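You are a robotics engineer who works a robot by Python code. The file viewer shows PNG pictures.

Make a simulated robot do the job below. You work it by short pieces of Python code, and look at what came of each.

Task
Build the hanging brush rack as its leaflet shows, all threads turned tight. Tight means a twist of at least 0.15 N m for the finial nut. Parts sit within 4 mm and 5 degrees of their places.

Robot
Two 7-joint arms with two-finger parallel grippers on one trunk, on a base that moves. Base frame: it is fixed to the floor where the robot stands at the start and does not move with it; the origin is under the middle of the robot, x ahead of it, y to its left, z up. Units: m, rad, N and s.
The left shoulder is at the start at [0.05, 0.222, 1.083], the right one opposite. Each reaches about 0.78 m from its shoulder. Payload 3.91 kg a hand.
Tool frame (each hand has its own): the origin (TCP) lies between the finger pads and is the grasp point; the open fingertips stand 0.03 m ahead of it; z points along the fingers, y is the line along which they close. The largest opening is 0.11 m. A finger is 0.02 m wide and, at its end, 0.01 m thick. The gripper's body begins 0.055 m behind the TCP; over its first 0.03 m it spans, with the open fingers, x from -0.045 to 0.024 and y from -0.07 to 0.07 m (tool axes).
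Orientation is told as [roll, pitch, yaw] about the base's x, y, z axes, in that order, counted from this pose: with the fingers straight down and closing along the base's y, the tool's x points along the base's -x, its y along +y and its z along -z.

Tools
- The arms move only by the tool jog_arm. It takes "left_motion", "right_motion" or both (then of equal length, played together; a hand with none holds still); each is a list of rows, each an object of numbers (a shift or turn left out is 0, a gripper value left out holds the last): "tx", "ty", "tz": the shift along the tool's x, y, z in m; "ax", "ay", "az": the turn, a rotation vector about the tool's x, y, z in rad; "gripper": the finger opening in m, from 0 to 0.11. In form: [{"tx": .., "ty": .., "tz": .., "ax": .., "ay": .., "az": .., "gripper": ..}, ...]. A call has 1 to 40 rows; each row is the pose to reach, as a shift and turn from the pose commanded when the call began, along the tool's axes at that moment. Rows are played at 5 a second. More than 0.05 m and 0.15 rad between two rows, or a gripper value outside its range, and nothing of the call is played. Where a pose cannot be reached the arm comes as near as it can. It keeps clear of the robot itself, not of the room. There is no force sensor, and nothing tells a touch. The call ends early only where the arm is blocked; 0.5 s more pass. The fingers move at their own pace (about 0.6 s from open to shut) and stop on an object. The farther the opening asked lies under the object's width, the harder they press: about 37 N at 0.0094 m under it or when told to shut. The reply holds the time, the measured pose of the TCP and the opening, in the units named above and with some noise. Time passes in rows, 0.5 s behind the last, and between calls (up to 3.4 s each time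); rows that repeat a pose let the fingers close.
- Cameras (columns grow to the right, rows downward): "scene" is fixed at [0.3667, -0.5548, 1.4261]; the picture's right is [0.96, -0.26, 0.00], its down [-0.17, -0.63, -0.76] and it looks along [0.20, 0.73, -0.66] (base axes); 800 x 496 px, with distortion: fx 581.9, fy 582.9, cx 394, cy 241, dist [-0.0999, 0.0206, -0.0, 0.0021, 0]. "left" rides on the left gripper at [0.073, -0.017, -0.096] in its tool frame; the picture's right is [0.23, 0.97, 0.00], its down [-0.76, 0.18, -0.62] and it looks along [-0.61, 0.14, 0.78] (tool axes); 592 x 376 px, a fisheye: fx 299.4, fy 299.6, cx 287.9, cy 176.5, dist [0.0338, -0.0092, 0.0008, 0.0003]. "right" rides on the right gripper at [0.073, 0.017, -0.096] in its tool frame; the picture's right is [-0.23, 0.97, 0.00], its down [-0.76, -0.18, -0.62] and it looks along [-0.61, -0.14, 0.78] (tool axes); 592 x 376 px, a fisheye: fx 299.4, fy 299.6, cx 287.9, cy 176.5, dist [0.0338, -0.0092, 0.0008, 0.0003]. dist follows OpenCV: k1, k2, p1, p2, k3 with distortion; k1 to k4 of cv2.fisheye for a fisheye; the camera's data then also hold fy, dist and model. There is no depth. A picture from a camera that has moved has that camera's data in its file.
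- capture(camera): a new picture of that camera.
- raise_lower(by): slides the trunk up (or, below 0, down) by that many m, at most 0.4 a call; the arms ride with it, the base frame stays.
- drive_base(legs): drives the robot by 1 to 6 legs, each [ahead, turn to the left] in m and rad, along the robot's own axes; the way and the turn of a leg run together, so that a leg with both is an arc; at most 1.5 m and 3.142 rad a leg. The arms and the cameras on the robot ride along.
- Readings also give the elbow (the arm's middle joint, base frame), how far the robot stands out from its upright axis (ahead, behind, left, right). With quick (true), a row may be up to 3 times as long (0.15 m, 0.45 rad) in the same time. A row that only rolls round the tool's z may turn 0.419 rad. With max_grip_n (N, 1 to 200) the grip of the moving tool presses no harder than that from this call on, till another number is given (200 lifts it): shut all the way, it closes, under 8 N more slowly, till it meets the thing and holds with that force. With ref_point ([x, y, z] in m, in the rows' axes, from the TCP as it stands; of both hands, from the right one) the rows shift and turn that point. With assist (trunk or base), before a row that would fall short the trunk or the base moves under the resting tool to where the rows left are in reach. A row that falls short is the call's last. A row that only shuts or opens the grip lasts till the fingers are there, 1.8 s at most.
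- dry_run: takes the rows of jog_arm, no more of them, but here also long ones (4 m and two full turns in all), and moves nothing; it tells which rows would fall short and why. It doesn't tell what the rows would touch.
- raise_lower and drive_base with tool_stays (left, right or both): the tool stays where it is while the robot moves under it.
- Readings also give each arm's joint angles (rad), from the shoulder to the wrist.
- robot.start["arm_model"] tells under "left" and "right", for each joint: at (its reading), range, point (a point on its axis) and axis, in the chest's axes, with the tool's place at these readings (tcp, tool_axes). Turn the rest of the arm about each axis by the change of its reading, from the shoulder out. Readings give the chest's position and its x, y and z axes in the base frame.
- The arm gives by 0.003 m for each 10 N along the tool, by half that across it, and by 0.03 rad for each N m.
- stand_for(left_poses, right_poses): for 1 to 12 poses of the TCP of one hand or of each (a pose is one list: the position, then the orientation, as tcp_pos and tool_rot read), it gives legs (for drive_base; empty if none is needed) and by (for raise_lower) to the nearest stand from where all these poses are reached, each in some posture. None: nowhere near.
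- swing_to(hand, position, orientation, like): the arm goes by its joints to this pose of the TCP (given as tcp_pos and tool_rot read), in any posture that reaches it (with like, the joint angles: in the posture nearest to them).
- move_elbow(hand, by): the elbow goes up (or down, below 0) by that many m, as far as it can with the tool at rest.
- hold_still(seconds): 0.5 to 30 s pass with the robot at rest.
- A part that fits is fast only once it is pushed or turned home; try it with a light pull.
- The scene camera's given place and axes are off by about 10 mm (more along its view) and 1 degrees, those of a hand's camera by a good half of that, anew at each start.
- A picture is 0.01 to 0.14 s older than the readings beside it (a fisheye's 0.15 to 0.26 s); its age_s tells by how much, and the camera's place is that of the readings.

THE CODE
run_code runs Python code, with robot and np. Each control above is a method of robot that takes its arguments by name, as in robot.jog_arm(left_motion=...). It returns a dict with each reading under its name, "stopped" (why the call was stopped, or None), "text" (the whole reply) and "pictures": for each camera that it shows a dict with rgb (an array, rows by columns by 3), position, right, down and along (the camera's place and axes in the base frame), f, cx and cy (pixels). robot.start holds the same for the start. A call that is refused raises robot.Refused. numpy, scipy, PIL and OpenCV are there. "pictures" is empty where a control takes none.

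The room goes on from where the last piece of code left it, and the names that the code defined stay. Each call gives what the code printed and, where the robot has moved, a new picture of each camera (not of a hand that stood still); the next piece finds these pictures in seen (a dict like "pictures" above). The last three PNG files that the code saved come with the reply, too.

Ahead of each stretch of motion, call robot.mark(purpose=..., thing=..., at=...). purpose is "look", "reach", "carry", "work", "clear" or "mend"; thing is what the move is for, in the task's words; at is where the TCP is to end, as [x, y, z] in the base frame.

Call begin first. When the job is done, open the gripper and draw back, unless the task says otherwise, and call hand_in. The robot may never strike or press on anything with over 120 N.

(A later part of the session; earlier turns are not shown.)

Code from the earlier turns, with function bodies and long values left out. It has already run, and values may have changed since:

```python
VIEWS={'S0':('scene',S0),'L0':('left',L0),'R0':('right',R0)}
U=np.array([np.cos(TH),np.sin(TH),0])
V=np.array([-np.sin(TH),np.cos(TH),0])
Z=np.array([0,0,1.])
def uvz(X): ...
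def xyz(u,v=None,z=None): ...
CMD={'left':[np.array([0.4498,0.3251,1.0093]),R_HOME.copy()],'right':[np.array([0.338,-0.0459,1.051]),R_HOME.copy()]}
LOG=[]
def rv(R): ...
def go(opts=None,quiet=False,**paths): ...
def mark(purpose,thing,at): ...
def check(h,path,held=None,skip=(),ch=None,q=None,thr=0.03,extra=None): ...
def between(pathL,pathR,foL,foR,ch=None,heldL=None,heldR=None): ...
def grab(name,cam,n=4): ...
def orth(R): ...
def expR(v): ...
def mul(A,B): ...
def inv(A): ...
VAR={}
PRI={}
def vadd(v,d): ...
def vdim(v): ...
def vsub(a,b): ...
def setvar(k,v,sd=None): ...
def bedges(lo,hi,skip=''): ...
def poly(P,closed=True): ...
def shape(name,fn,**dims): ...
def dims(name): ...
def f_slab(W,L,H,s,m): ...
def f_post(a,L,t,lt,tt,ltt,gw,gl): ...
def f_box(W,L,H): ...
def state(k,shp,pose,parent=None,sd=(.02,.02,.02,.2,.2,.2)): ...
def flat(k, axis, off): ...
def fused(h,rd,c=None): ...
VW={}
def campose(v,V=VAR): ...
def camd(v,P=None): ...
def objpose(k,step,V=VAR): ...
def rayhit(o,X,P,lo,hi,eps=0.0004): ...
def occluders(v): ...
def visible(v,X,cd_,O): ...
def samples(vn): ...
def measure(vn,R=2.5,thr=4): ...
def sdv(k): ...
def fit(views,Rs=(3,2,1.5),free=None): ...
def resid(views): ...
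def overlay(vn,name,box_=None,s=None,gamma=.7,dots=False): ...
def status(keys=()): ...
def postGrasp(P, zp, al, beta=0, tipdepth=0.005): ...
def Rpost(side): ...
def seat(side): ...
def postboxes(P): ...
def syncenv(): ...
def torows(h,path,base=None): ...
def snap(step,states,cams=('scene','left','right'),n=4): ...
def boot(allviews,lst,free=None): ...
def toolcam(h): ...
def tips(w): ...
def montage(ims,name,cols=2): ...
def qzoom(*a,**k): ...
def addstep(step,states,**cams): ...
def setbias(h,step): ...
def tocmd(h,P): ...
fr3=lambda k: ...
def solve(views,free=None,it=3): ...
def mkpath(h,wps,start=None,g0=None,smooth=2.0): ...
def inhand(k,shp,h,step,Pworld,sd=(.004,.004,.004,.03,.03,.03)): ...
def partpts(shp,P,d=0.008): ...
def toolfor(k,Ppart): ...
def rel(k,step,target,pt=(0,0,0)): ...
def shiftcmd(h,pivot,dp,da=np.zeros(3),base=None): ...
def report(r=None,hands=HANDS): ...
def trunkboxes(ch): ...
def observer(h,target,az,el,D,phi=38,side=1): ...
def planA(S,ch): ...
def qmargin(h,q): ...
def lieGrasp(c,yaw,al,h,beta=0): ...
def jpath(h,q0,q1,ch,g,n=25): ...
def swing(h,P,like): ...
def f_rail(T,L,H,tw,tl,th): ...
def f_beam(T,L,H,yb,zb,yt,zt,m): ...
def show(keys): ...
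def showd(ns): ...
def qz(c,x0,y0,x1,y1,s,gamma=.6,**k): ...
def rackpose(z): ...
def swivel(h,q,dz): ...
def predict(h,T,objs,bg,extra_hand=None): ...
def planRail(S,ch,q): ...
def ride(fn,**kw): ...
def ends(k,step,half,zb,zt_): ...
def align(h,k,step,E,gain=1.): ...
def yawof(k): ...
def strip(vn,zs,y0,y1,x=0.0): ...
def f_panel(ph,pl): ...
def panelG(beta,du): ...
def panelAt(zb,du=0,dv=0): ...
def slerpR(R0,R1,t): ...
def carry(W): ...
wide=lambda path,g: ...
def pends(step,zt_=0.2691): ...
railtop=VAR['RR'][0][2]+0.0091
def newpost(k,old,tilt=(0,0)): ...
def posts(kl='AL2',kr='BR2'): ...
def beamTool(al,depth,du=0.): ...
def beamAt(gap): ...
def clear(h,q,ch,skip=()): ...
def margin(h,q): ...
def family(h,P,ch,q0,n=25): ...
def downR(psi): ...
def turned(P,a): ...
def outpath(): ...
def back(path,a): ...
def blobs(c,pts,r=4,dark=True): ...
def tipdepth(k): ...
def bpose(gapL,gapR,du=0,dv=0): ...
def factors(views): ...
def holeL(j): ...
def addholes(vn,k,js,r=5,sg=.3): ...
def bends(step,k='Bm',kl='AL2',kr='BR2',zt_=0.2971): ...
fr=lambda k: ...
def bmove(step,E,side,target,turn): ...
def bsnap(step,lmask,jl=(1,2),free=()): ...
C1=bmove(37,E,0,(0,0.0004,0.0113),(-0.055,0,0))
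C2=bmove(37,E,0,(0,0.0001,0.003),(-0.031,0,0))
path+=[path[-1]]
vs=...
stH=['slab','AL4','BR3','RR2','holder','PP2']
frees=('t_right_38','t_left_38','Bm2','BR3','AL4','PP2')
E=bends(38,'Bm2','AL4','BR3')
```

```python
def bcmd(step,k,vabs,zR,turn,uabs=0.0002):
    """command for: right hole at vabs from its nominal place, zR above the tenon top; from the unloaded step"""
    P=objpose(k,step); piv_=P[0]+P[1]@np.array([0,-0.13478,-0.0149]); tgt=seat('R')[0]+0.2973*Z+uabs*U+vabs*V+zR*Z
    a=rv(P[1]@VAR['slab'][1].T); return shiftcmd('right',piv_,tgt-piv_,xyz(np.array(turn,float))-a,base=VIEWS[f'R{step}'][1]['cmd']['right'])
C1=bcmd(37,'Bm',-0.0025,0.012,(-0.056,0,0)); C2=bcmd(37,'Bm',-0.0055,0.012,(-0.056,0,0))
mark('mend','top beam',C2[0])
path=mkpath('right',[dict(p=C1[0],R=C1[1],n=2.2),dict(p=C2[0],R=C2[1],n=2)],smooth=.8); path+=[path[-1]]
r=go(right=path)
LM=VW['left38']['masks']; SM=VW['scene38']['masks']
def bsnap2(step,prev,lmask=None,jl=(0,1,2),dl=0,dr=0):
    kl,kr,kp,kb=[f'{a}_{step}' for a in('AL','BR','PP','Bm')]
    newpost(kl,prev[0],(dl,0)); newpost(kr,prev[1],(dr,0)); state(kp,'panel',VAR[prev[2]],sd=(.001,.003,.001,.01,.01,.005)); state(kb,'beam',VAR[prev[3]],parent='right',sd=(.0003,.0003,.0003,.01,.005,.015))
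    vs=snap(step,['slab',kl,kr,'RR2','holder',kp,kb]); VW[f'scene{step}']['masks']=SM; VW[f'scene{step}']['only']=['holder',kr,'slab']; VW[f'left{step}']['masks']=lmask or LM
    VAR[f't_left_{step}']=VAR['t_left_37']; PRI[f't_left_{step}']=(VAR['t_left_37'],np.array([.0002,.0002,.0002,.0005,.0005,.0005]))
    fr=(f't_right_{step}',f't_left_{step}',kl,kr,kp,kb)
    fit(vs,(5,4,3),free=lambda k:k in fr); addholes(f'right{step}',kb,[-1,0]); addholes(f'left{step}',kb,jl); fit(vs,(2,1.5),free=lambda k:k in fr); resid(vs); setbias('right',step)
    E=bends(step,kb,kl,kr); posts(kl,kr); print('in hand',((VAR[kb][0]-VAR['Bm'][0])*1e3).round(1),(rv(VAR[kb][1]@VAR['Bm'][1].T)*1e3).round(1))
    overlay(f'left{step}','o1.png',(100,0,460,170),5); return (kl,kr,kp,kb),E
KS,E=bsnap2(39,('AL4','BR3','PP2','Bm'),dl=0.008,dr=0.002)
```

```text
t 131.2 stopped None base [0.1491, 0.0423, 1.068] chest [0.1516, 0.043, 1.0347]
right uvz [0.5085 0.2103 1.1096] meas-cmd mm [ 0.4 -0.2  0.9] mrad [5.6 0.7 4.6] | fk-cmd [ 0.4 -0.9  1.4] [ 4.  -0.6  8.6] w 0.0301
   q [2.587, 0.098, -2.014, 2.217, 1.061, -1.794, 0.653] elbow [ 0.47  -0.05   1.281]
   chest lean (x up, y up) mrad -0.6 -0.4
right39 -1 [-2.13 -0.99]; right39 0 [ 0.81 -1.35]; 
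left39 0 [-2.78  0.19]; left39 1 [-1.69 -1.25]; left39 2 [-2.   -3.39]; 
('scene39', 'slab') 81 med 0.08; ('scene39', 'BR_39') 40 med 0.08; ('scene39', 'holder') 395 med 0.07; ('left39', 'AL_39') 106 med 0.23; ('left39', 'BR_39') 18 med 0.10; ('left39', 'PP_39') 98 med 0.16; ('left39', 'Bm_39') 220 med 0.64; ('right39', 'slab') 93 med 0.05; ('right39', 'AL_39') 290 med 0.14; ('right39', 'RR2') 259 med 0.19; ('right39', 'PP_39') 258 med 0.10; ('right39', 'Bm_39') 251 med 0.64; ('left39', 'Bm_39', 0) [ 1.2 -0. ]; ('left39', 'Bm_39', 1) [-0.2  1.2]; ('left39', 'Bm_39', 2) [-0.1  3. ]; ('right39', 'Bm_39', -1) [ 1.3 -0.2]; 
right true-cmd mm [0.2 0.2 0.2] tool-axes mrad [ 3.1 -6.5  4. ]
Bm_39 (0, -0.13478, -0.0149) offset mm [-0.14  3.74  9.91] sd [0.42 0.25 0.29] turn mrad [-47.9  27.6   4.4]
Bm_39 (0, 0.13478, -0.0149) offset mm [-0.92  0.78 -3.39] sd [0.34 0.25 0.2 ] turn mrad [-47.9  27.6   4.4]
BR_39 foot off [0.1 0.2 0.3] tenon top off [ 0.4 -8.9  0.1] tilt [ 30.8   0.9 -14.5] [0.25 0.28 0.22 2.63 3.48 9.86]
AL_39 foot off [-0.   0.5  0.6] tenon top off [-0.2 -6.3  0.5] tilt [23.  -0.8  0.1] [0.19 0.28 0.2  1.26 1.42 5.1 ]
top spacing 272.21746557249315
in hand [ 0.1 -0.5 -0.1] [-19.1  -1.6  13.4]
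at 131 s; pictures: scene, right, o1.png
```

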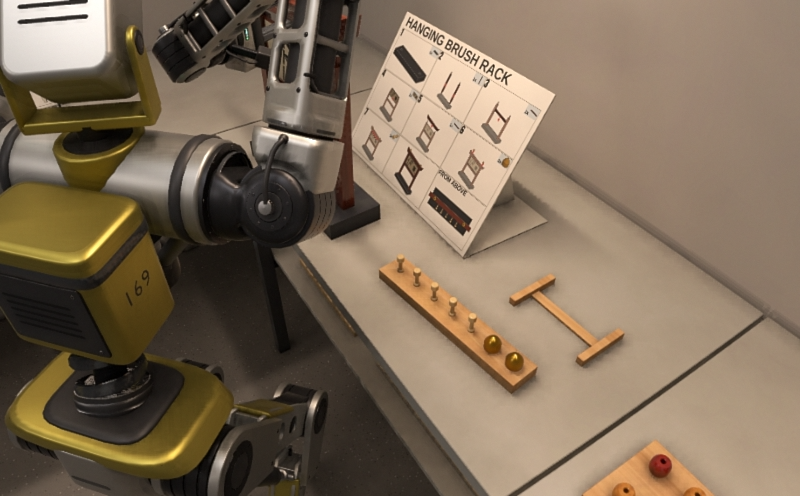

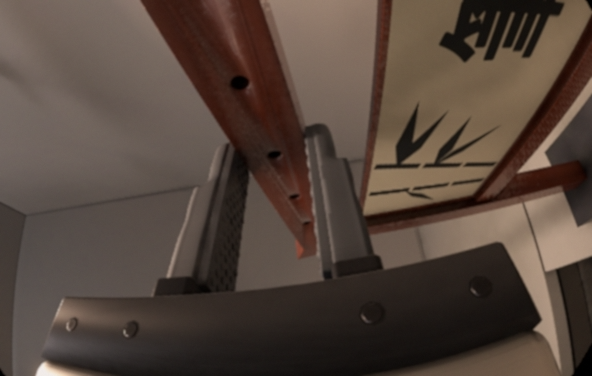

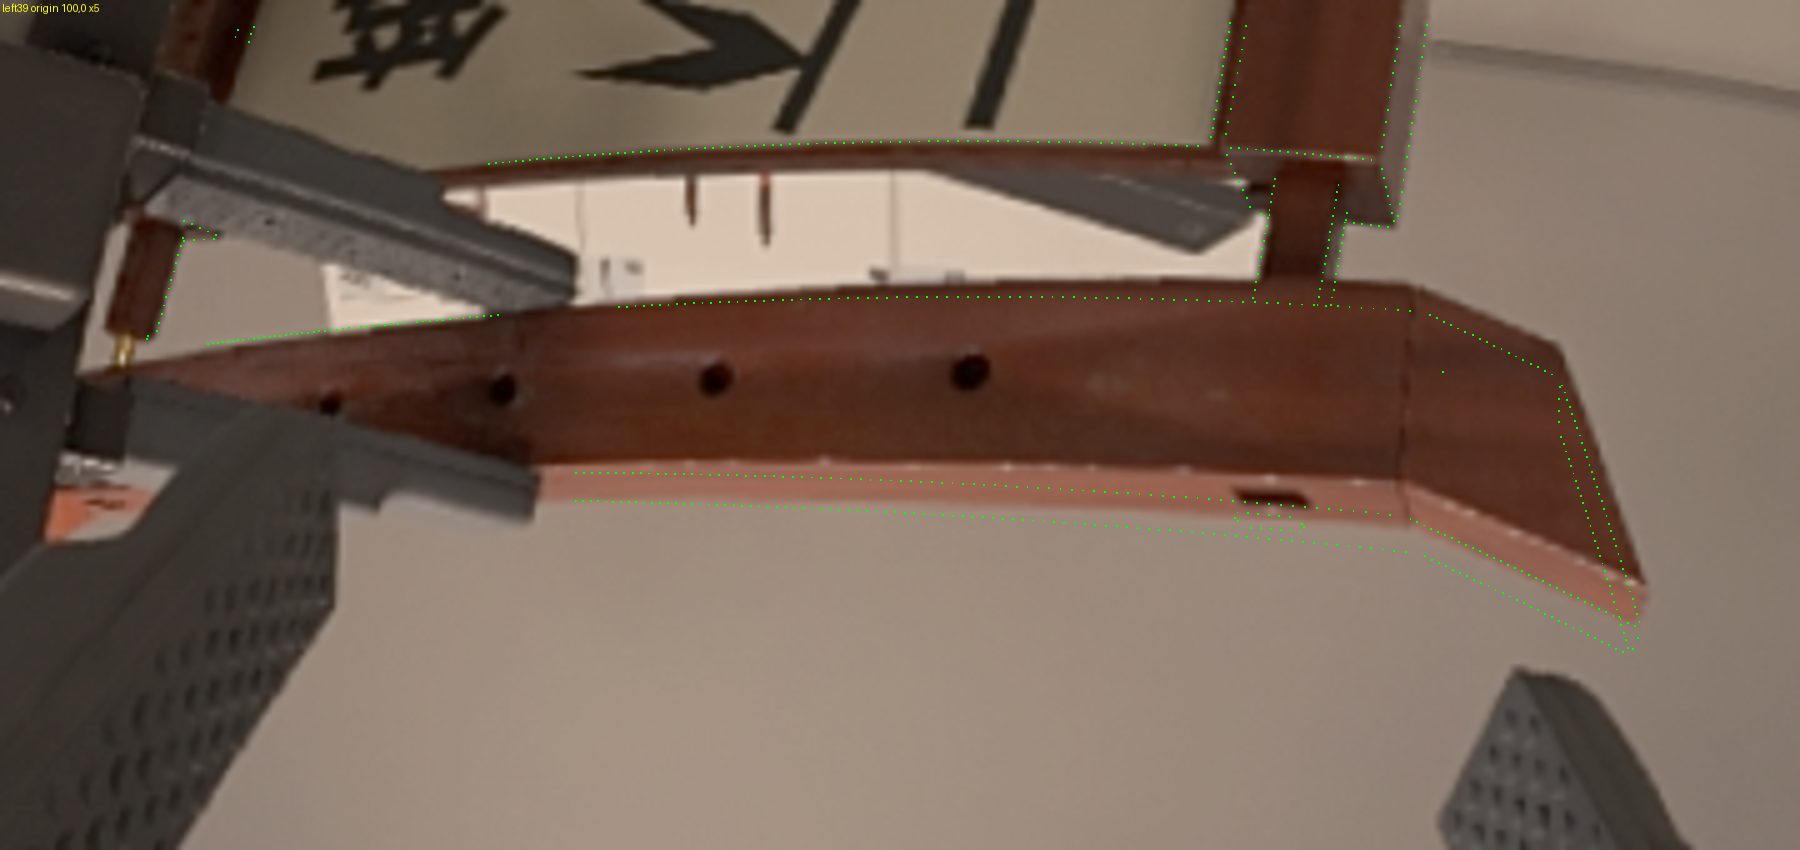

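```python
def refitB(step,KS,lpx,rpx):
    kl,kr,kp,kb=KS; vs=[f'{c}{step}' for c in('scene','left','right')]; fr=(f't_right_{step}',f't_left_{step}',kl,kr,kp,kb)
    state(kb,'beam',VAR['Bm2'],parent='right',sd=(.0007,.0007,.0007,.015,.01,.03))
    for vn,px in((vs[1],lpx),(vs[2],rpx)):
        VW[vn]['opts']={(kb,j):(holeL(j),blobs(VW[vn]['c'],[uv],6 if vn[0]=='l' else 12)[0],.3) for j,uv in px.items()}; VW[vn]['meas'].pop(kb,None)
    solve(vs,lambda k:k in fr); fit(vs,(3,2,1.5),free=lambda k:k in fr); resid(vs); setbias('right',step)
    E=bends(step,kb,kl,kr); posts(kl,kr); print('in hand',((VAR[kb][0]-VAR['Bm'][0])*1e3).round(1),(rv(VAR[kb][1]@VAR['Bm'][1].T)*1e3).round(1))
    overlay(f'left{step}','o1.png',(100,0,460,170),5); overlay(f'right{step}','o2.png',None,3); return E
f5=lambda X,Y:(100+X/5-.5,Y/5-.5)
E=refitB(39,KS,{0:f5(503,390),1:f5(715,378),2:f5(970,371)},{-1:(239,82),0:(274,154)})
for L in LOG[-6:]: print(L['clock'],np.round(np.array(L['chest axes'])[:2,2]*1e3,1),L['chest position'],L['right_width'])
rel(KS[2],39,panelAt(railtop));
```

```text
('scene39', 'slab') 81 med 0.08; ('scene39', 'BR_39') 40 med 0.09; ('scene39', 'holder') 395 med 0.07; ('left39', 'AL_39') 106 med 0.24; ('left39', 'BR_39') 16 med 0.06; ('left39', 'PP_39') 98 med 0.15; ('left39', 'Bm_39') 422 med 0.20; ('right39', 'slab') 93 med 0.06; ('right39', 'AL_39') 290 med 0.15; ('right39', 'RR2') 256 med 0.20; ('right39', 'PP_39') 259 med 0.13; ('right39', 'Bm_39') 439 med 0.17; 
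right true-cmd mm [-0.   0.3  0.5] tool-axes mrad [ 3.4 -6.6  2.8]
Bm_39 (0, -0.13478, -0.0149) offset mm [-0.06  2.85 13.07] sd [0.39 0.2  0.26] turn mrad [-72.7   2.5   3.1]
Bm_39 (0, 0.13478, -0.0149) offset mm [-0.34 -0.12 -7.04] sd [0.27 0.2  0.16] turn mrad [-72.7   2.5   3.1]
BR_39 foot off [0.2 0.2 0.2] tenon top off [ 0.2 -8.4  0.1] tilt [ 28.9  -0.  -14.2] [0.24 0.28 0.22 2.59 3.43 9.85]
AL_39 foot off [-0.   0.5  0.7] tenon top off [-0.4 -6.1  0.6] tilt [22.4 -1.5  0.1] [0.19 0.27 0.19 1.24 1.37 5.11]
top spacing 271.81902366708243
in hand [ 0.3 -0.  -0.2] [ -5.6   0.4 -17.7]
119.7 [-0.2  0.2] [0.1504, 0.0423, 1.0341] 0.0301
125.8 [-0.2 -0.1] [0.1503, 0.0425, 1.0346] 0.0301
127.3 [-0.2  0.1] [0.1504, 0.0424, 1.034] 0.0301
128.4 [-0.1  0. ] [0.1503, 0.0424, 1.0341] 0.0301
129.9 [ 0.3 -0.3] [0.1499, 0.0422, 1.0341] 0.0302
131.2 [-0.6 -0.4] [0.1516, 0.043, 1.0347] 0.0301
PP_39 (0, 0, 0) offset mm [-0.45 -5.2   1.19] sd [0.45 0.38 0.34] turn mrad [-2.6 -1.2  4.2]
at 131 s; pictures: o1.png, o2.png
```

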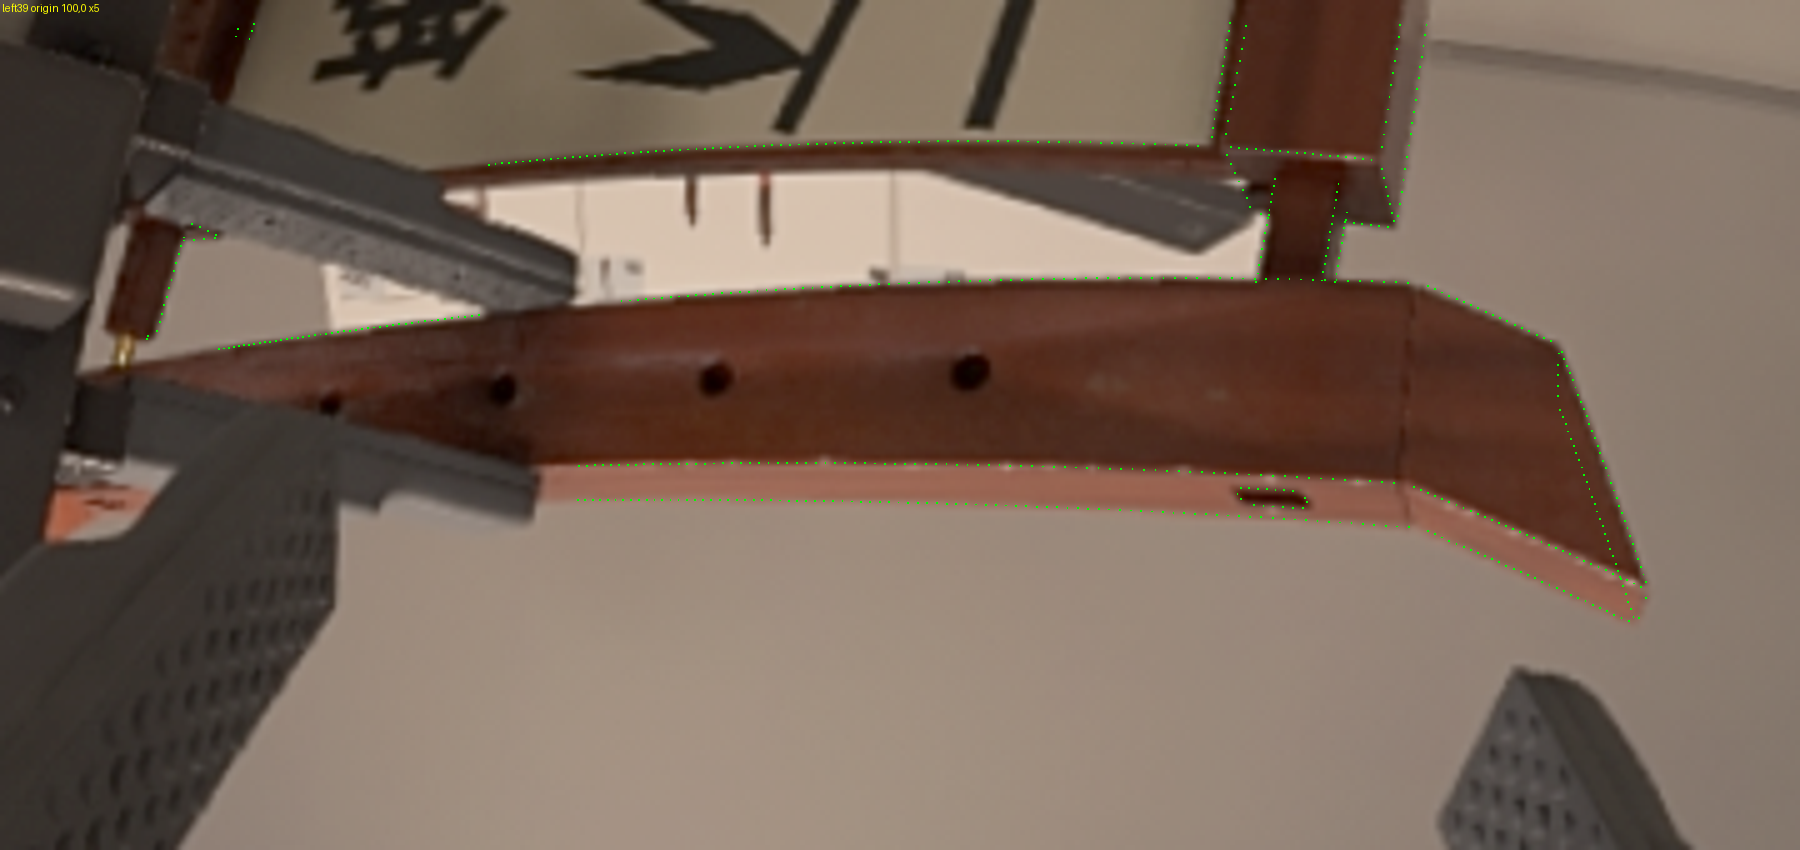

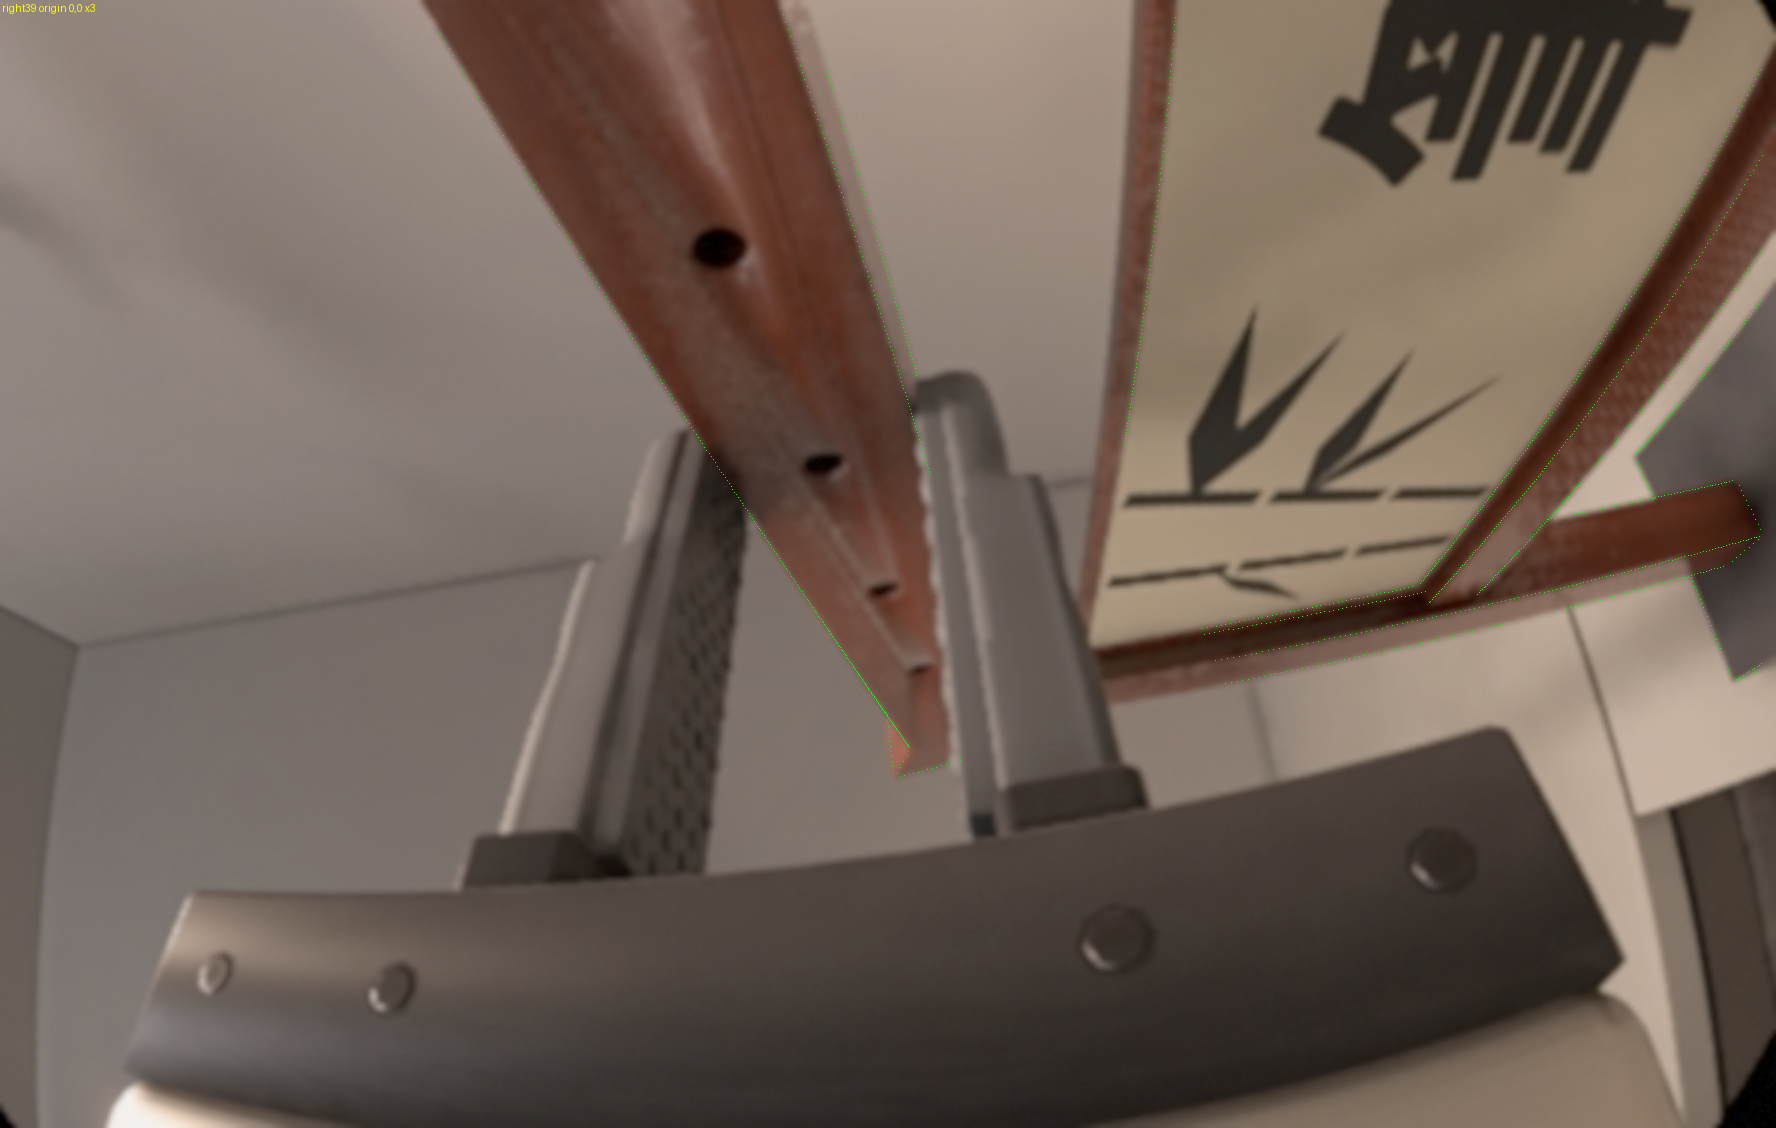

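```python
p,R=CMD['right']
mark('mend','top beam',p+0.006*V)
path=mkpath('right',[dict(p=p+0.006*V,n=2.5)],smooth=.8); path+=[path[-1]]
r=go(right=path)
def bsnap3(step,prev,lmask=None,jl=(0,1,2),dl=0,dr=0):
    kl,kr,kp,kb=KS=[f'{a}_{step}' for a in('AL','BR','PP','Bm')]
    newpost(kl,prev[0],(dl,0)); newpost(kr,prev[1],(dr,0)); state(kp,'panel',VAR[prev[2]],sd=(.001,.003,.001,.01,.01,.005)); state(kb,'beam',VAR[prev[3]],parent='right',sd=(.0005,.0005,.0005,.012,.005,.025))
    vs=snap(step,['slab',kl,kr,'RR2','holder',kp,kb]); VW[f'scene{step}']['masks']=SM; VW[f'scene{step}']['only']=['holder',kr,'slab']; VW[f'left{step}']['masks']=lmask or LM
    VAR[f't_left_{step}']=VAR['t_left_37']; PRI[f't_left_{step}']=(VAR['t_left_37'],np.array([.0002,.0002,.0002,.0005,.0005,.0005]))
    fr=(f't_right_{step}',f't_left_{step}',kl,kr,kp,kb)
    for _ in range(2): addholes(f'right{step}',kb,[-1,0]); addholes(f'left{step}',kb,jl); solve(vs,lambda k:k in fr)
    fit(vs,(4,3,2,1.5),free=lambda k:k in fr); resid(vs); setbias('right',step)
    E=bends(step,kb,kl,kr); posts(kl,kr); print('in hand',((VAR[kb][0]-VAR['Bm'][0])*1e3).round(1),(rv(VAR[kb][1]@VAR['Bm'][1].T)*1e3).round(1))
    overlay(f'left{step}','o1.png',(100,0,460,170),5); return KS,E
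KS,E=bsnap3(40,('AL_39','BR_39','PP2','Bm_39'),dl=-0.019,dr=-0.02)
rel(KS[2],40,panelAt(railtop));
```

```text
t 132.3 stopped None base [0.1491, 0.0423, 1.068] chest [0.1517, 0.0425, 1.0348]
right uvz [0.5088 0.2147 1.1088] meas-cmd mm [ 0.6 -1.8  0.1] mrad [ 1.9 -0.8  5.6] | fk-cmd [ 0.9 -2.   1.1] [ 1.7 -2.3  4.3] w 0.0301
   q [2.578, 0.084, -2.018, 2.194, 1.058, -1.792, 0.646] elbow [ 0.468 -0.045  1.28 ]
   chest lean (x up, y up) mrad -0.2 0.0
right40 -1 [-0.43  0.24]; right40 0 [-0.85  0.29]; 
left40 0 [-0.66  0.68]; left40 1 [-0.24  0.49]; left40 2 [-0.22  0.25]; 
right40 -1 [ 0.17 -0.02]; right40 0 [-0.26  0.03]; 
left40 0 [-0.24  0.22]; left40 1 [0.14 0.03]; left40 2 [ 0.05 -0.2 ]; 
('scene40', 'slab') 80 med 0.08; ('scene40', 'BR_40') 37 med 0.09; ('scene40', 'holder') 394 med 0.08; ('left40', 'AL_40') 101 med 0.24; ('left40', 'BR_40') 15 med 0.12; ('left40', 'PP_40') 97 med 0.10; ('left40', 'Bm_40') 435 med 0.20; ('right40', 'slab') 92 med 0.07; ('right40', 'AL_40') 297 med 0.15; ('right40', 'RR2') 257 med 0.19; ('right40', 'PP_40') 260 med 0.09; ('right40', 'Bm_40') 438 med 0.18; 
right true-cmd mm [ 0.1 -1.6  0.9] tool-axes mrad [ 2.3 -3.6 -1.3]
Bm_40 (0, -0.13478, -0.0149) offset mm [ 0.21  2.35 13.78] sd [0.37 0.2  0.26] turn mrad [-76.2   2.    0.3]
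Bm_40 (0, 0.13478, -0.0149) offset mm [-0.36 -0.13 -7.12] sd [0.27 0.2  0.16] turn mrad [-76.2   2.    0.3]
BR_40 foot off [0.2 0.1 0.3] tenon top off [-0.3 -3.8  0.2] tilt [ 13.4  -1.9 -14.2] [0.24 0.28 0.22 2.73 3.63 9.86]
AL_40 foot off [-0.   0.5  0.6] tenon top off [ 0.1 -2.1  0.6] tilt [ 9.   0.3 -1.2] [0.19 0.28 0.19 1.26 1.35 5.03]
top spacing 271.26196804079643
in hand [ 0.2 -0.  -0.2] [ -5.3   0.2 -17.2]
PP_40 (0, 0, 0) offset mm [-0.12 -2.79  0.96] sd [0.45 0.37 0.34] turn mrad [-1.7  0.3  1.9]
at 132 s; pictures: scene, right, o1.png
```

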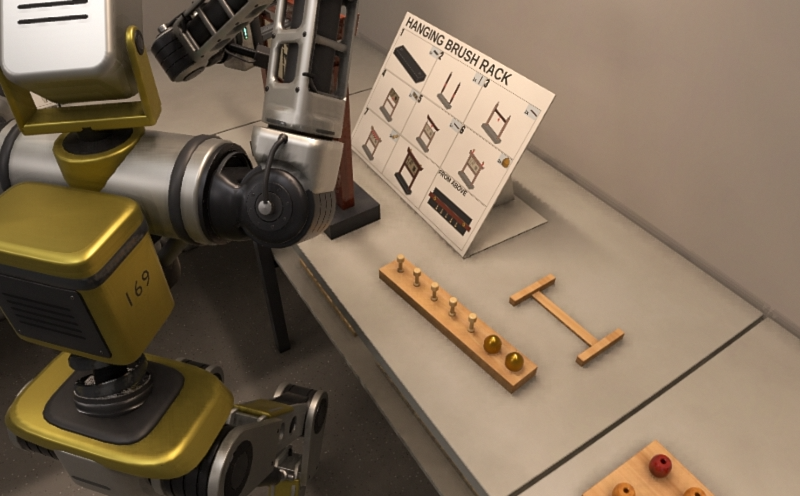

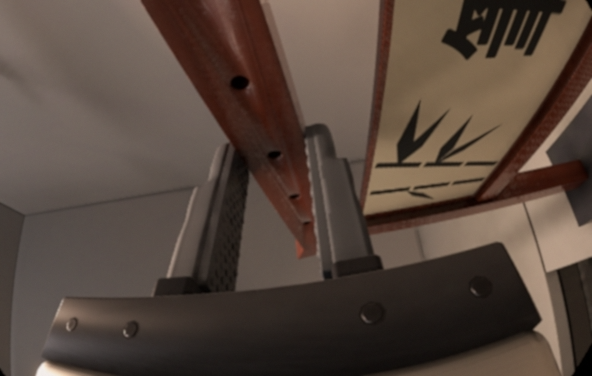

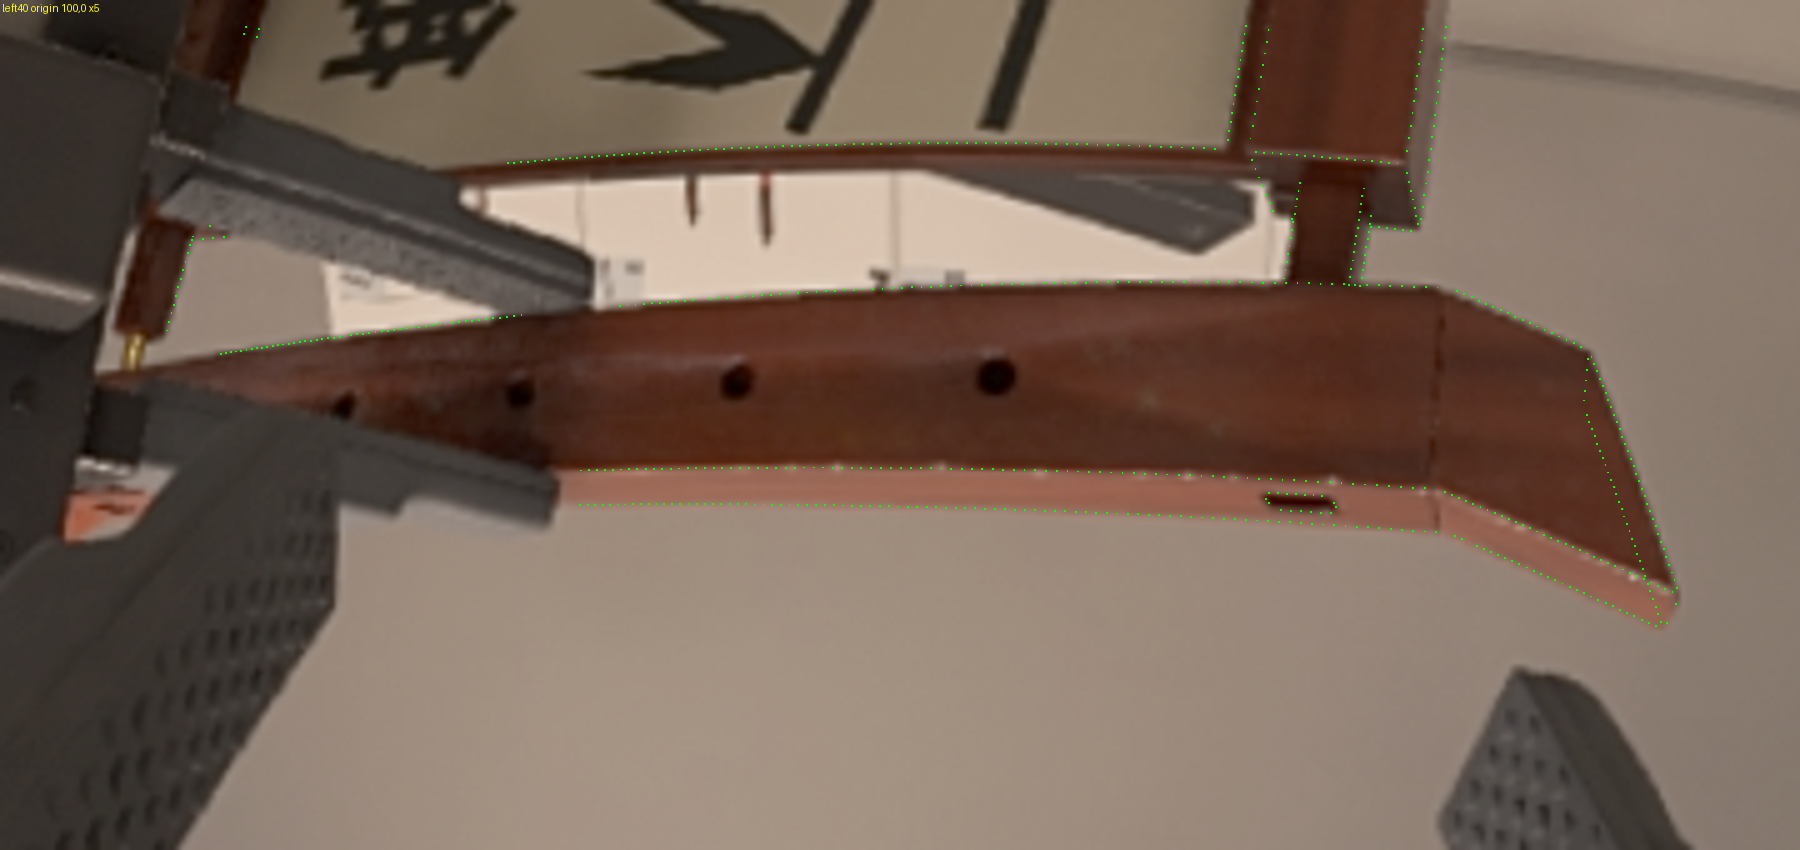

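```python
def bturn(step,kb,E,dv,dzL,turn,du=0,base=None):
    P=objpose(kb,step); piv_=P[0]+P[1]@np.array([0,0.13478,-0.0149]); a=E[1][1]
    return shiftcmd('right',piv_,du*U+dv*V+dzL*Z,xyz(np.array(turn,float))-a,base=base)
C1=bturn(40,KS[3],E,0.0024,0.0005,(-0.068,0.002,0)); C2=bturn(40,KS[3],E,0.0024,0.001,(-0.034,0.001,0))
path=mkpath('right',[dict(p=C1[0],R=C1[1],n=1.7),dict(p=C2[0],R=C2[1],n=3)],smooth=.8); path+=[path[-1]]
mark('carry','top beam',toolfor('Bm',bpose(0,0))[0])
r=go(right=path)
LM2=[[(0,0),(138,0),(135,10),(150,10),(226,42),(226,60),(195,60),(135,38),(125,42),(121,62),(145,62),(165,84),(0,200)],[(160,80),(218,86),(218,105),(160,105)]]
KS,E=bsnap3(41,KS,lmask=LM2,dl=-0.008,dr=-0.008)
```

```text
t 133.8 stopped None base [0.1491, 0.0423, 1.068] chest [0.1517, 0.0425, 1.0347]
right uvz [0.5092 0.2166 1.1045] meas-cmd mm [ 1.1 -1.4  0.7] mrad [ 3.1 -0.8  5.5] | fk-cmd [ 1.  -2.1  2.1] [ 4.3 -1.2  5.1] w 0.0301
   q [2.56, 0.072, -2.025, 2.196, 1.035, -1.812, 0.703] elbow [ 0.47  -0.04   1.276]
   chest lean (x up, y up) mrad -0.2 0.0
right41 -1 [-0.36  0.21]; right41 0 [-0.85  0.23]; 
left41 0 [-0.97 -0.06]; left41 1 [ 0.34 -0.77]; left41 2 [ 0.41 -1.52]; 
right41 -1 [ 0.32 -0.06]; right41 0 [-0.55  0.06]; 
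left41 0 [-0.65  0.2 ]; left41 1 [0.36 0.01]; left41 2 [ 0.11 -0.36]; 
('scene41', 'slab') 80 med 0.07; ('scene41', 'BR_41') 35 med 0.16; ('scene41', 'holder') 394 med 0.07; ('left41', 'AL_41') 103 med 0.34; ('left41', 'BR_41') 15 med 0.08; ('left41', 'PP_41') 91 med 0.14; ('left41', 'Bm_41') 423 med 0.22; ('right41', 'slab') 84 med 0.06; ('right41', 'AL_41') 299 med 0.14; ('right41', 'RR2') 290 med 0.20; ('right41', 'PP_41') 284 med 0.09; ('right41', 'Bm_41') 437 med 0.17; 
right true-cmd mm [ 0.  -1.3  1.4] tool-axes mrad [ 5.7 -4.9 -6.5]
Bm_41 (0, -0.13478, -0.0149) offset mm [-0.18  2.18  4.67] sd [0.39 0.19 0.26] turn mrad [-37.7  -4.5   1.2]
Bm_41 (0, 0.13478, -0.0149) offset mm [-0.59 -0.14 -5.78] sd [0.26 0.19 0.16] turn mrad [-37.7  -4.5   1.2]
BR_41 foot off [0.1 0.1 0.3] tenon top off [ 0.1 -1.5  0.3] tilt [  5.8  -0.3 -14.6] [0.25 0.28 0.23 2.77 3.76 9.86]
AL_41 foot off [-0.1  0.6  0.6] tenon top off [0.2 0.6 0.6] tilt [ 0.2  0.7 -3.3] [0.18 0.29 0.19 1.31 1.34 4.98]
top spacing 271.69625115724864
in hand [ 0.2 -0.  -0.2] [ -4.9   0.3 -17.5]
at 134 s; pictures: scene, right, o1.png
```

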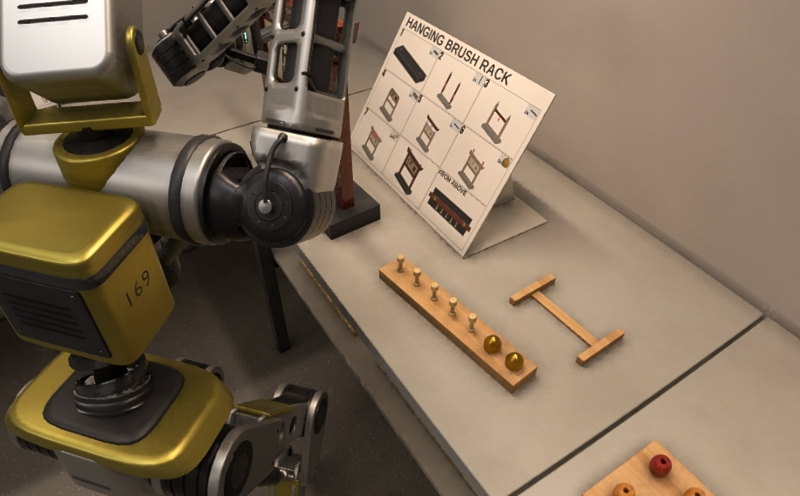

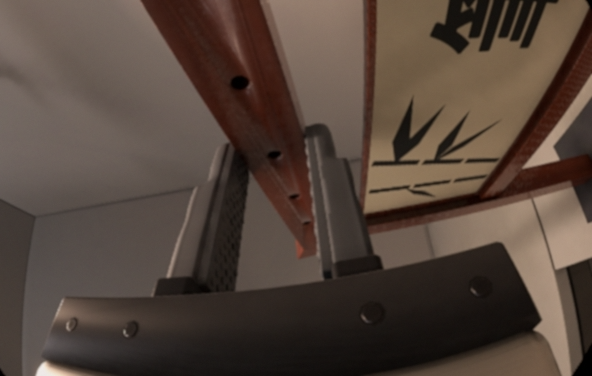

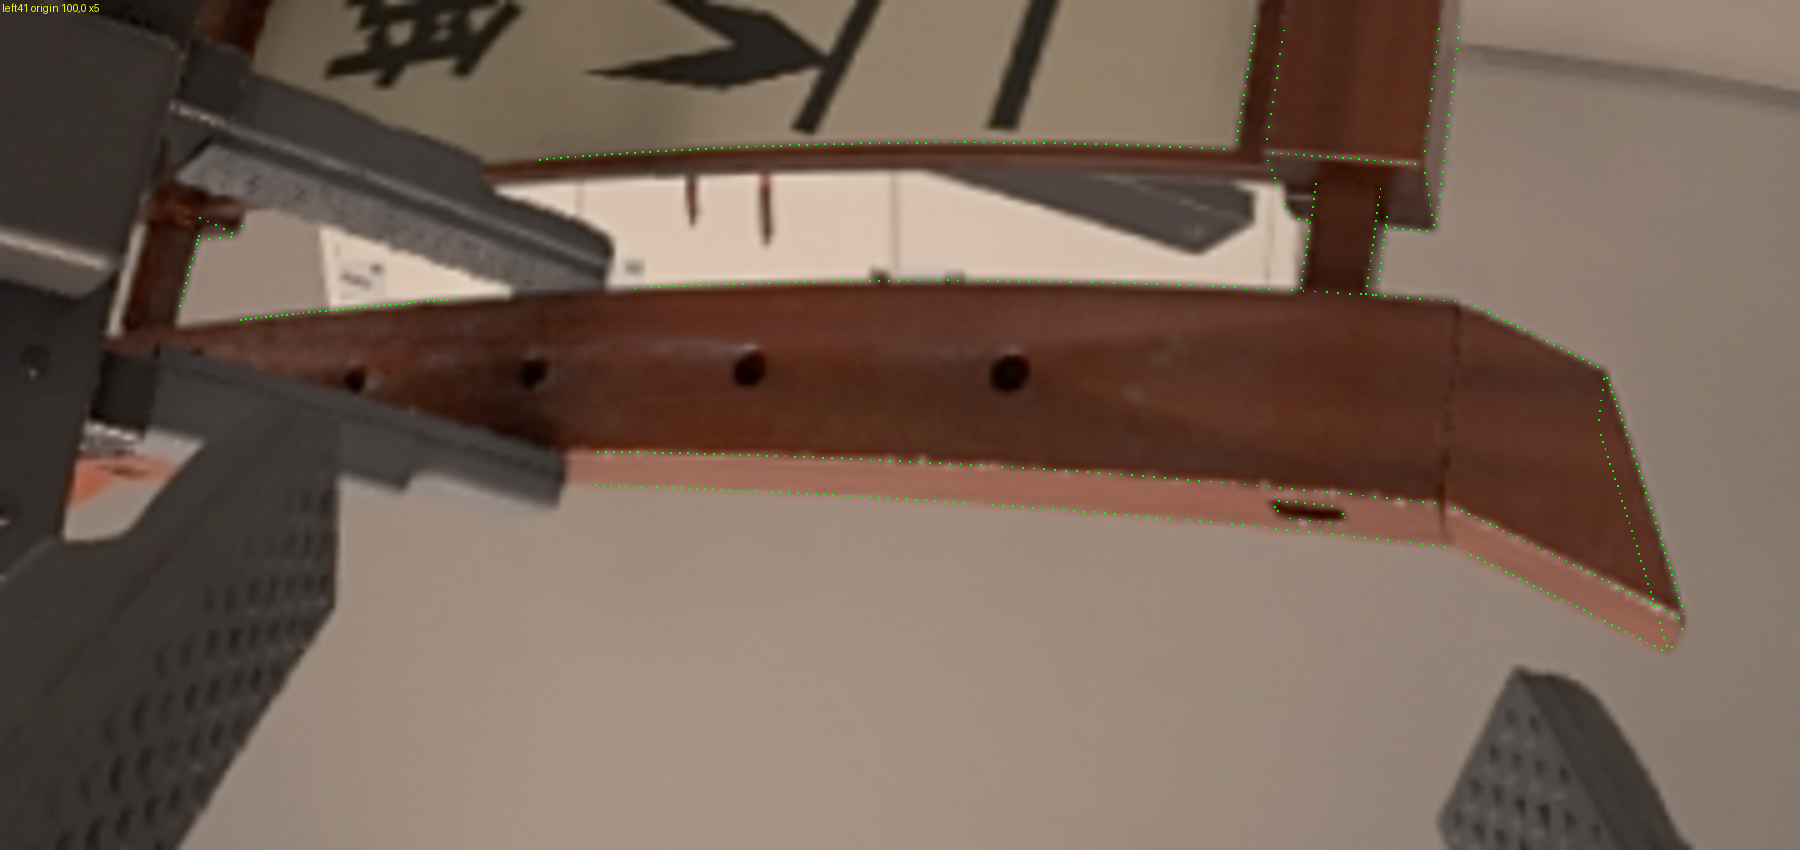

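```python
C2=bturn(41,KS[3],E,-0.0005,-0.0005,(-0.010,-0.002,0))
path=mkpath('right',[dict(p=C2[0],R=C2[1],n=4)],smooth=.8); path+=[path[-1]]
r=go(right=path)
LM3=[[(0,0),(140,0),(137,6),(150,6),(228,38),(228,56),(195,56),(137,34),(127,38),(123,58),(145,58),(165,84),(0,200)],[(160,76),(218,82),(218,102),(160,102)]]
KS,E=bsnap3(42,KS,lmask=LM3)
```

```text
t 135.4 stopped None base [0.1491, 0.0423, 1.068] chest [0.1517, 0.0425, 1.0347]
right uvz [0.509  0.2151 1.1026] meas-cmd mm [ 1.1 -1.9  3.1] mrad [ 2.3 -3.3 -1.3] | fk-cmd [ 0.8 -1.7  2.6] [ 1.4 -3.9  0.2] w 0.0301
   q [2.548, 0.061, -2.03, 2.199, 1.028, -1.831, 0.742] elbow [ 0.471 -0.039  1.279]
   chest lean (x up, y up) mrad -0.1 0.0
right42 -1 [-0.6   0.12]; right42 0 [-0.91 -0.05]; 
left42 0 [-0.61 -1.02]; left42 1 [ 0.38 -0.88]; left42 2 [ 0.22 -1.07]; 
right42 -1 [0.09 0.  ]; right42 0 [-0.22 -0.04]; 
left42 0 [-0.45 -0.05]; left42 1 [0.37 0.09]; left42 2 [ 0.01 -0.11]; 
('scene42', 'slab') 79 med 0.08; ('scene42', 'BR_42') 35 med 0.11; ('scene42', 'holder') 395 med 0.07; ('left42', 'AL_42') 108 med 0.26; ('left42', 'BR_42') 13 med 0.15; ('left42', 'PP_42') 92 med 0.15; ('left42', 'Bm_42') 419 med 0.19; ('right42', 'slab') 74 med 0.06; ('right42', 'AL_42') 305 med 0.13; ('right42', 'RR2') 296 med 0.39; ('right42', 'PP_42') 262 med 0.11; ('right42', 'Bm_42') 437 med 0.17; 
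right true-cmd mm [ 0.1 -1.6  1.4] tool-axes mrad [ 7.1  1.7 -1.4]
Bm_42 (0, -0.13478, -0.0149) offset mm [-2.02  1.34 -4.09] sd [0.37 0.2  0.25] turn mrad [-4.6 -0.4 -6.7]
Bm_42 (0, 0.13478, -0.0149) offset mm [-0.15 -0.12 -5.69] sd [0.26 0.2  0.16] turn mrad [-4.6 -0.4 -6.7]
BR_42 foot off [0.  0.2 0.4] tenon top off [ 1.  -1.7  0.4] tilt [  6.5   3.  -15. ] [0.25 0.28 0.23 2.87 3.97 9.88]
AL_42 foot off [-0.1  0.8  0.7] tenon top off [ 0.9 -0.3  0.7] tilt [ 3.7  3.1 -5.2] [0.19 0.29 0.19 1.31 1.36 4.96]
top spacing 271.00348591933886
in hand [ 0.2 -0.1 -0. ] [ -5.8   0.4 -17. ]
at 135 s; pictures: scene, right, o1.png
```

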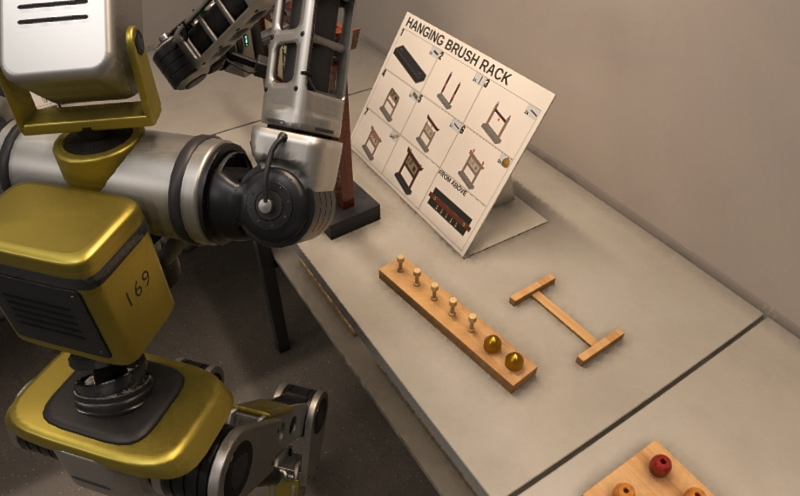

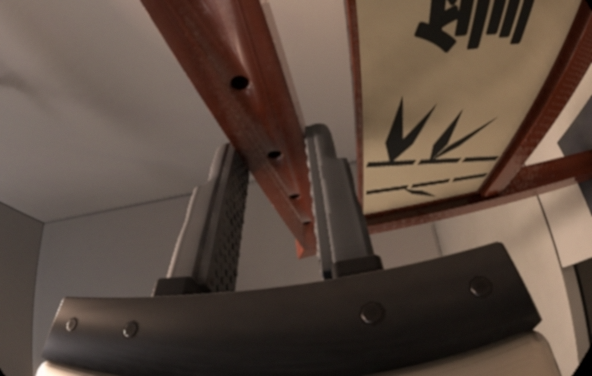

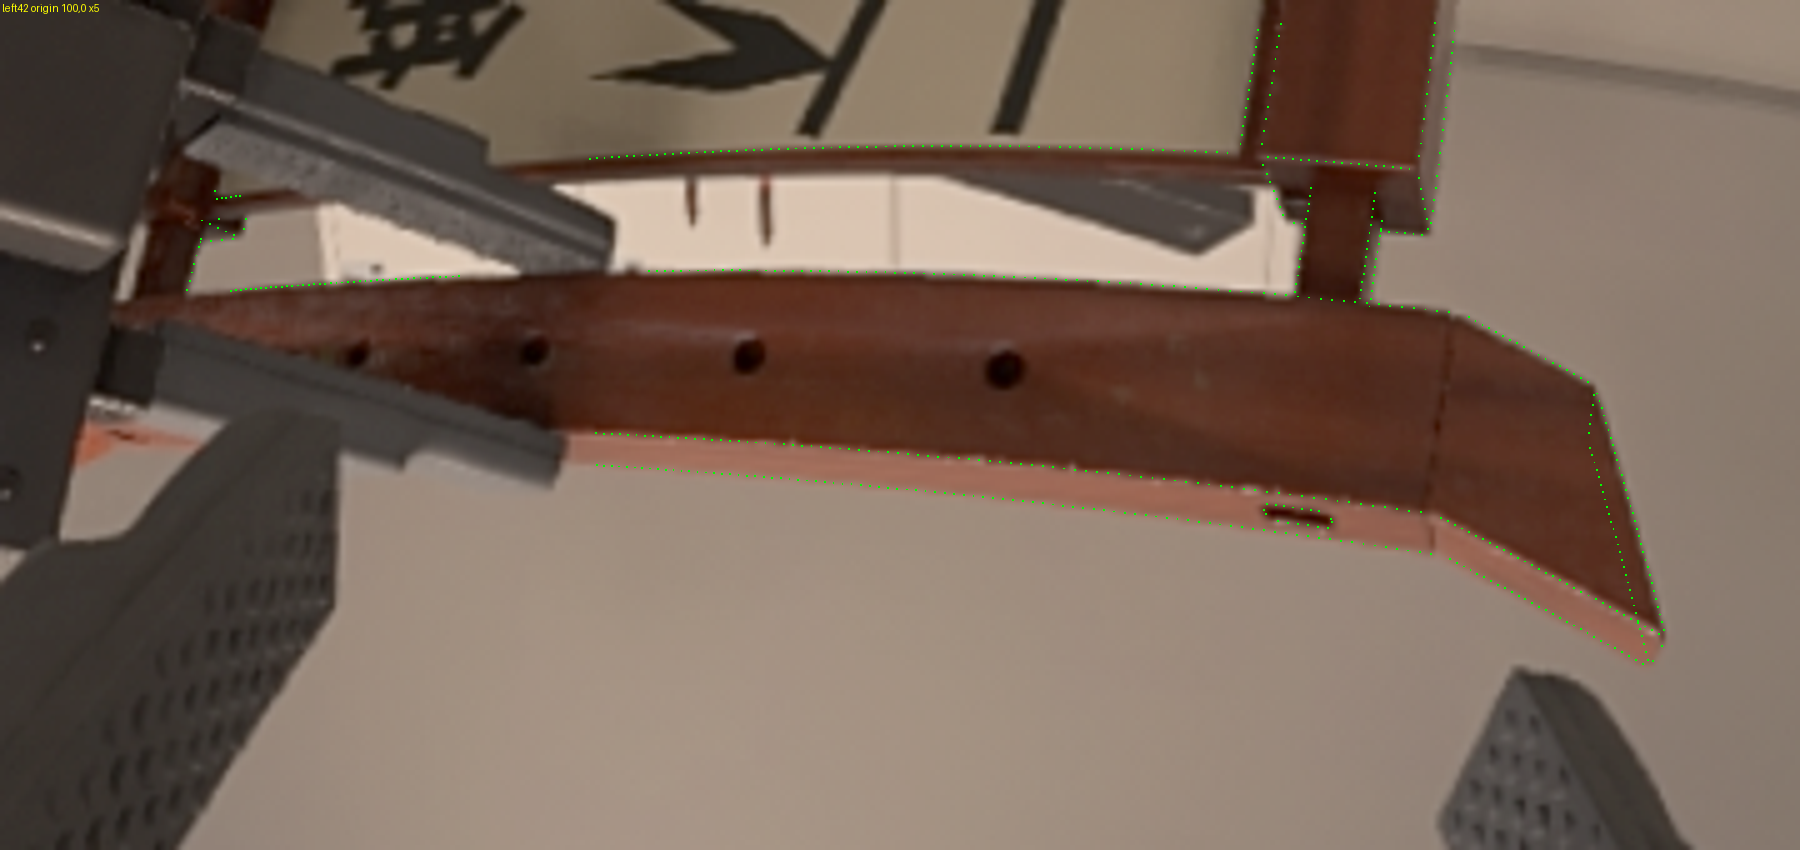

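```python
def tipclear(step,kp):
    T=VAR[f't_right_{step}']; Pi=inv(VAR[kp]); return [(Pi[0]+Pi[1]@(T[0]+T[1]@np.array([.01,y,.03])))[[0,2]].round(4)*1e3 for y in(.015,.025)]
print('lower tip corner in panel frame (x<0 is in front), z',tipclear(42,KS[2]))
C2=bturn(42,KS[3],E,0.0003,-0.0165,(-0.001,0,-0.003),du=-0.0003)
path=mkpath('right',[dict(p=C2[0],R=C2[1],v=0.0045)],smooth=1); path+=[path[-1]]
r=go(right=path)
LM4=[[(0,0),(235,0),(235,45),(195,45),(150,40),(150,58),(165,84),(0,200)],[(160,58),(222,66),(222,88),(160,88)]]
KS,E=bsnap3(43,KS,lmask=LM4)
print(tipclear(43,KS[2])); overlay('right43','o2.png',(200,0,500,260),5)
```

```text
lower tip corner in panel frame (x<0 is in front), z [array([-1.2, 77.2]), array([-1. , 67.2])]
t 136.7 stopped None base [0.1491, 0.0423, 1.068] chest [0.1516, 0.0419, 1.0345]
right uvz [0.509  0.2141 1.0847] meas-cmd mm [ 0.8 -3.1  2.2] mrad [ 4.7 -7.7  4.9] | fk-cmd [ 1.7 -2.   2.7] [ 3.5 -6.3  2.5] w 0.0301
   q [2.576, 0.002, -2.098, 2.215, 1.045, -1.784, 0.838] elbow [ 0.455 -0.029  1.278]
   chest lean (x up, y up) mrad 0.0 0.0
right43 -1 [-0.45  0.22]; right43 0 [-0.65  0.09]; 
left43 0 [-0.42 -0.18]; left43 1 [ 0.46 -0.17]; left43 2 [ 0.56 -0.34]; 
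right43 -1 [ 0.1  -0.03]; right43 0 [-0.18  0.01]; 
left43 0 [-0.42  0.04]; left43 1 [0.25 0.06]; left43 2 [ 0.1  -0.11]; 
('scene43', 'slab') 75 med 0.07; ('scene43', 'BR_43') 36 med 0.11; ('scene43', 'holder') 394 med 0.07; ('left43', 'AL_43') 65 med 0.15; ('left43', 'PP_43') 73 med 0.08; ('left43', 'Bm_43') 387 med 0.26; ('right43', 'slab') 97 med 0.04; ('right43', 'AL_43') 312 med 0.16; ('right43', 'RR2') 344 med 0.24; ('right43', 'PP_43') 243 med 0.05; ('right43', 'Bm_43') 439 med 0.17; 
right true-cmd mm [ 0.1 -0.9  2.8] tool-axes mrad [ 9.6 -2.2 -0.5]
Bm_43 (0, -0.13478, -0.0149) offset mm [ -0.3    2.35 -20.11] sd [0.38 0.2  0.27] turn mrad [-1.2 -4.7  1.7]
Bm_43 (0, 0.13478, -0.0149) offset mm [ -0.51   0.02 -20.95] sd [0.26 0.2  0.16] turn mrad [-1.2 -4.7  1.7]
BR_43 foot off [0.  0.1 0.4] tenon top off [ 0.6 -1.7  0.3] tilt [  6.1   1.6 -15.1] [ 0.26  0.28  0.26 11.73  5.24  9.91]
AL_43 foot off [-0.1  0.7  0.9] tenon top off [0.3 0.7 0.9] tilt [ 0.3  1.  -4.2] [0.18 0.27 0.2  1.31 1.39 5.19]
top spacing 271.89483681803046
in hand [ 0.3 -0.  -0.2] [ -4.1  -0.5 -19.9]
[array([-1.2, 62. ]), array([-1., 52.])]
at 137 s; pictures: scene, right, o1.png, o2.png
```

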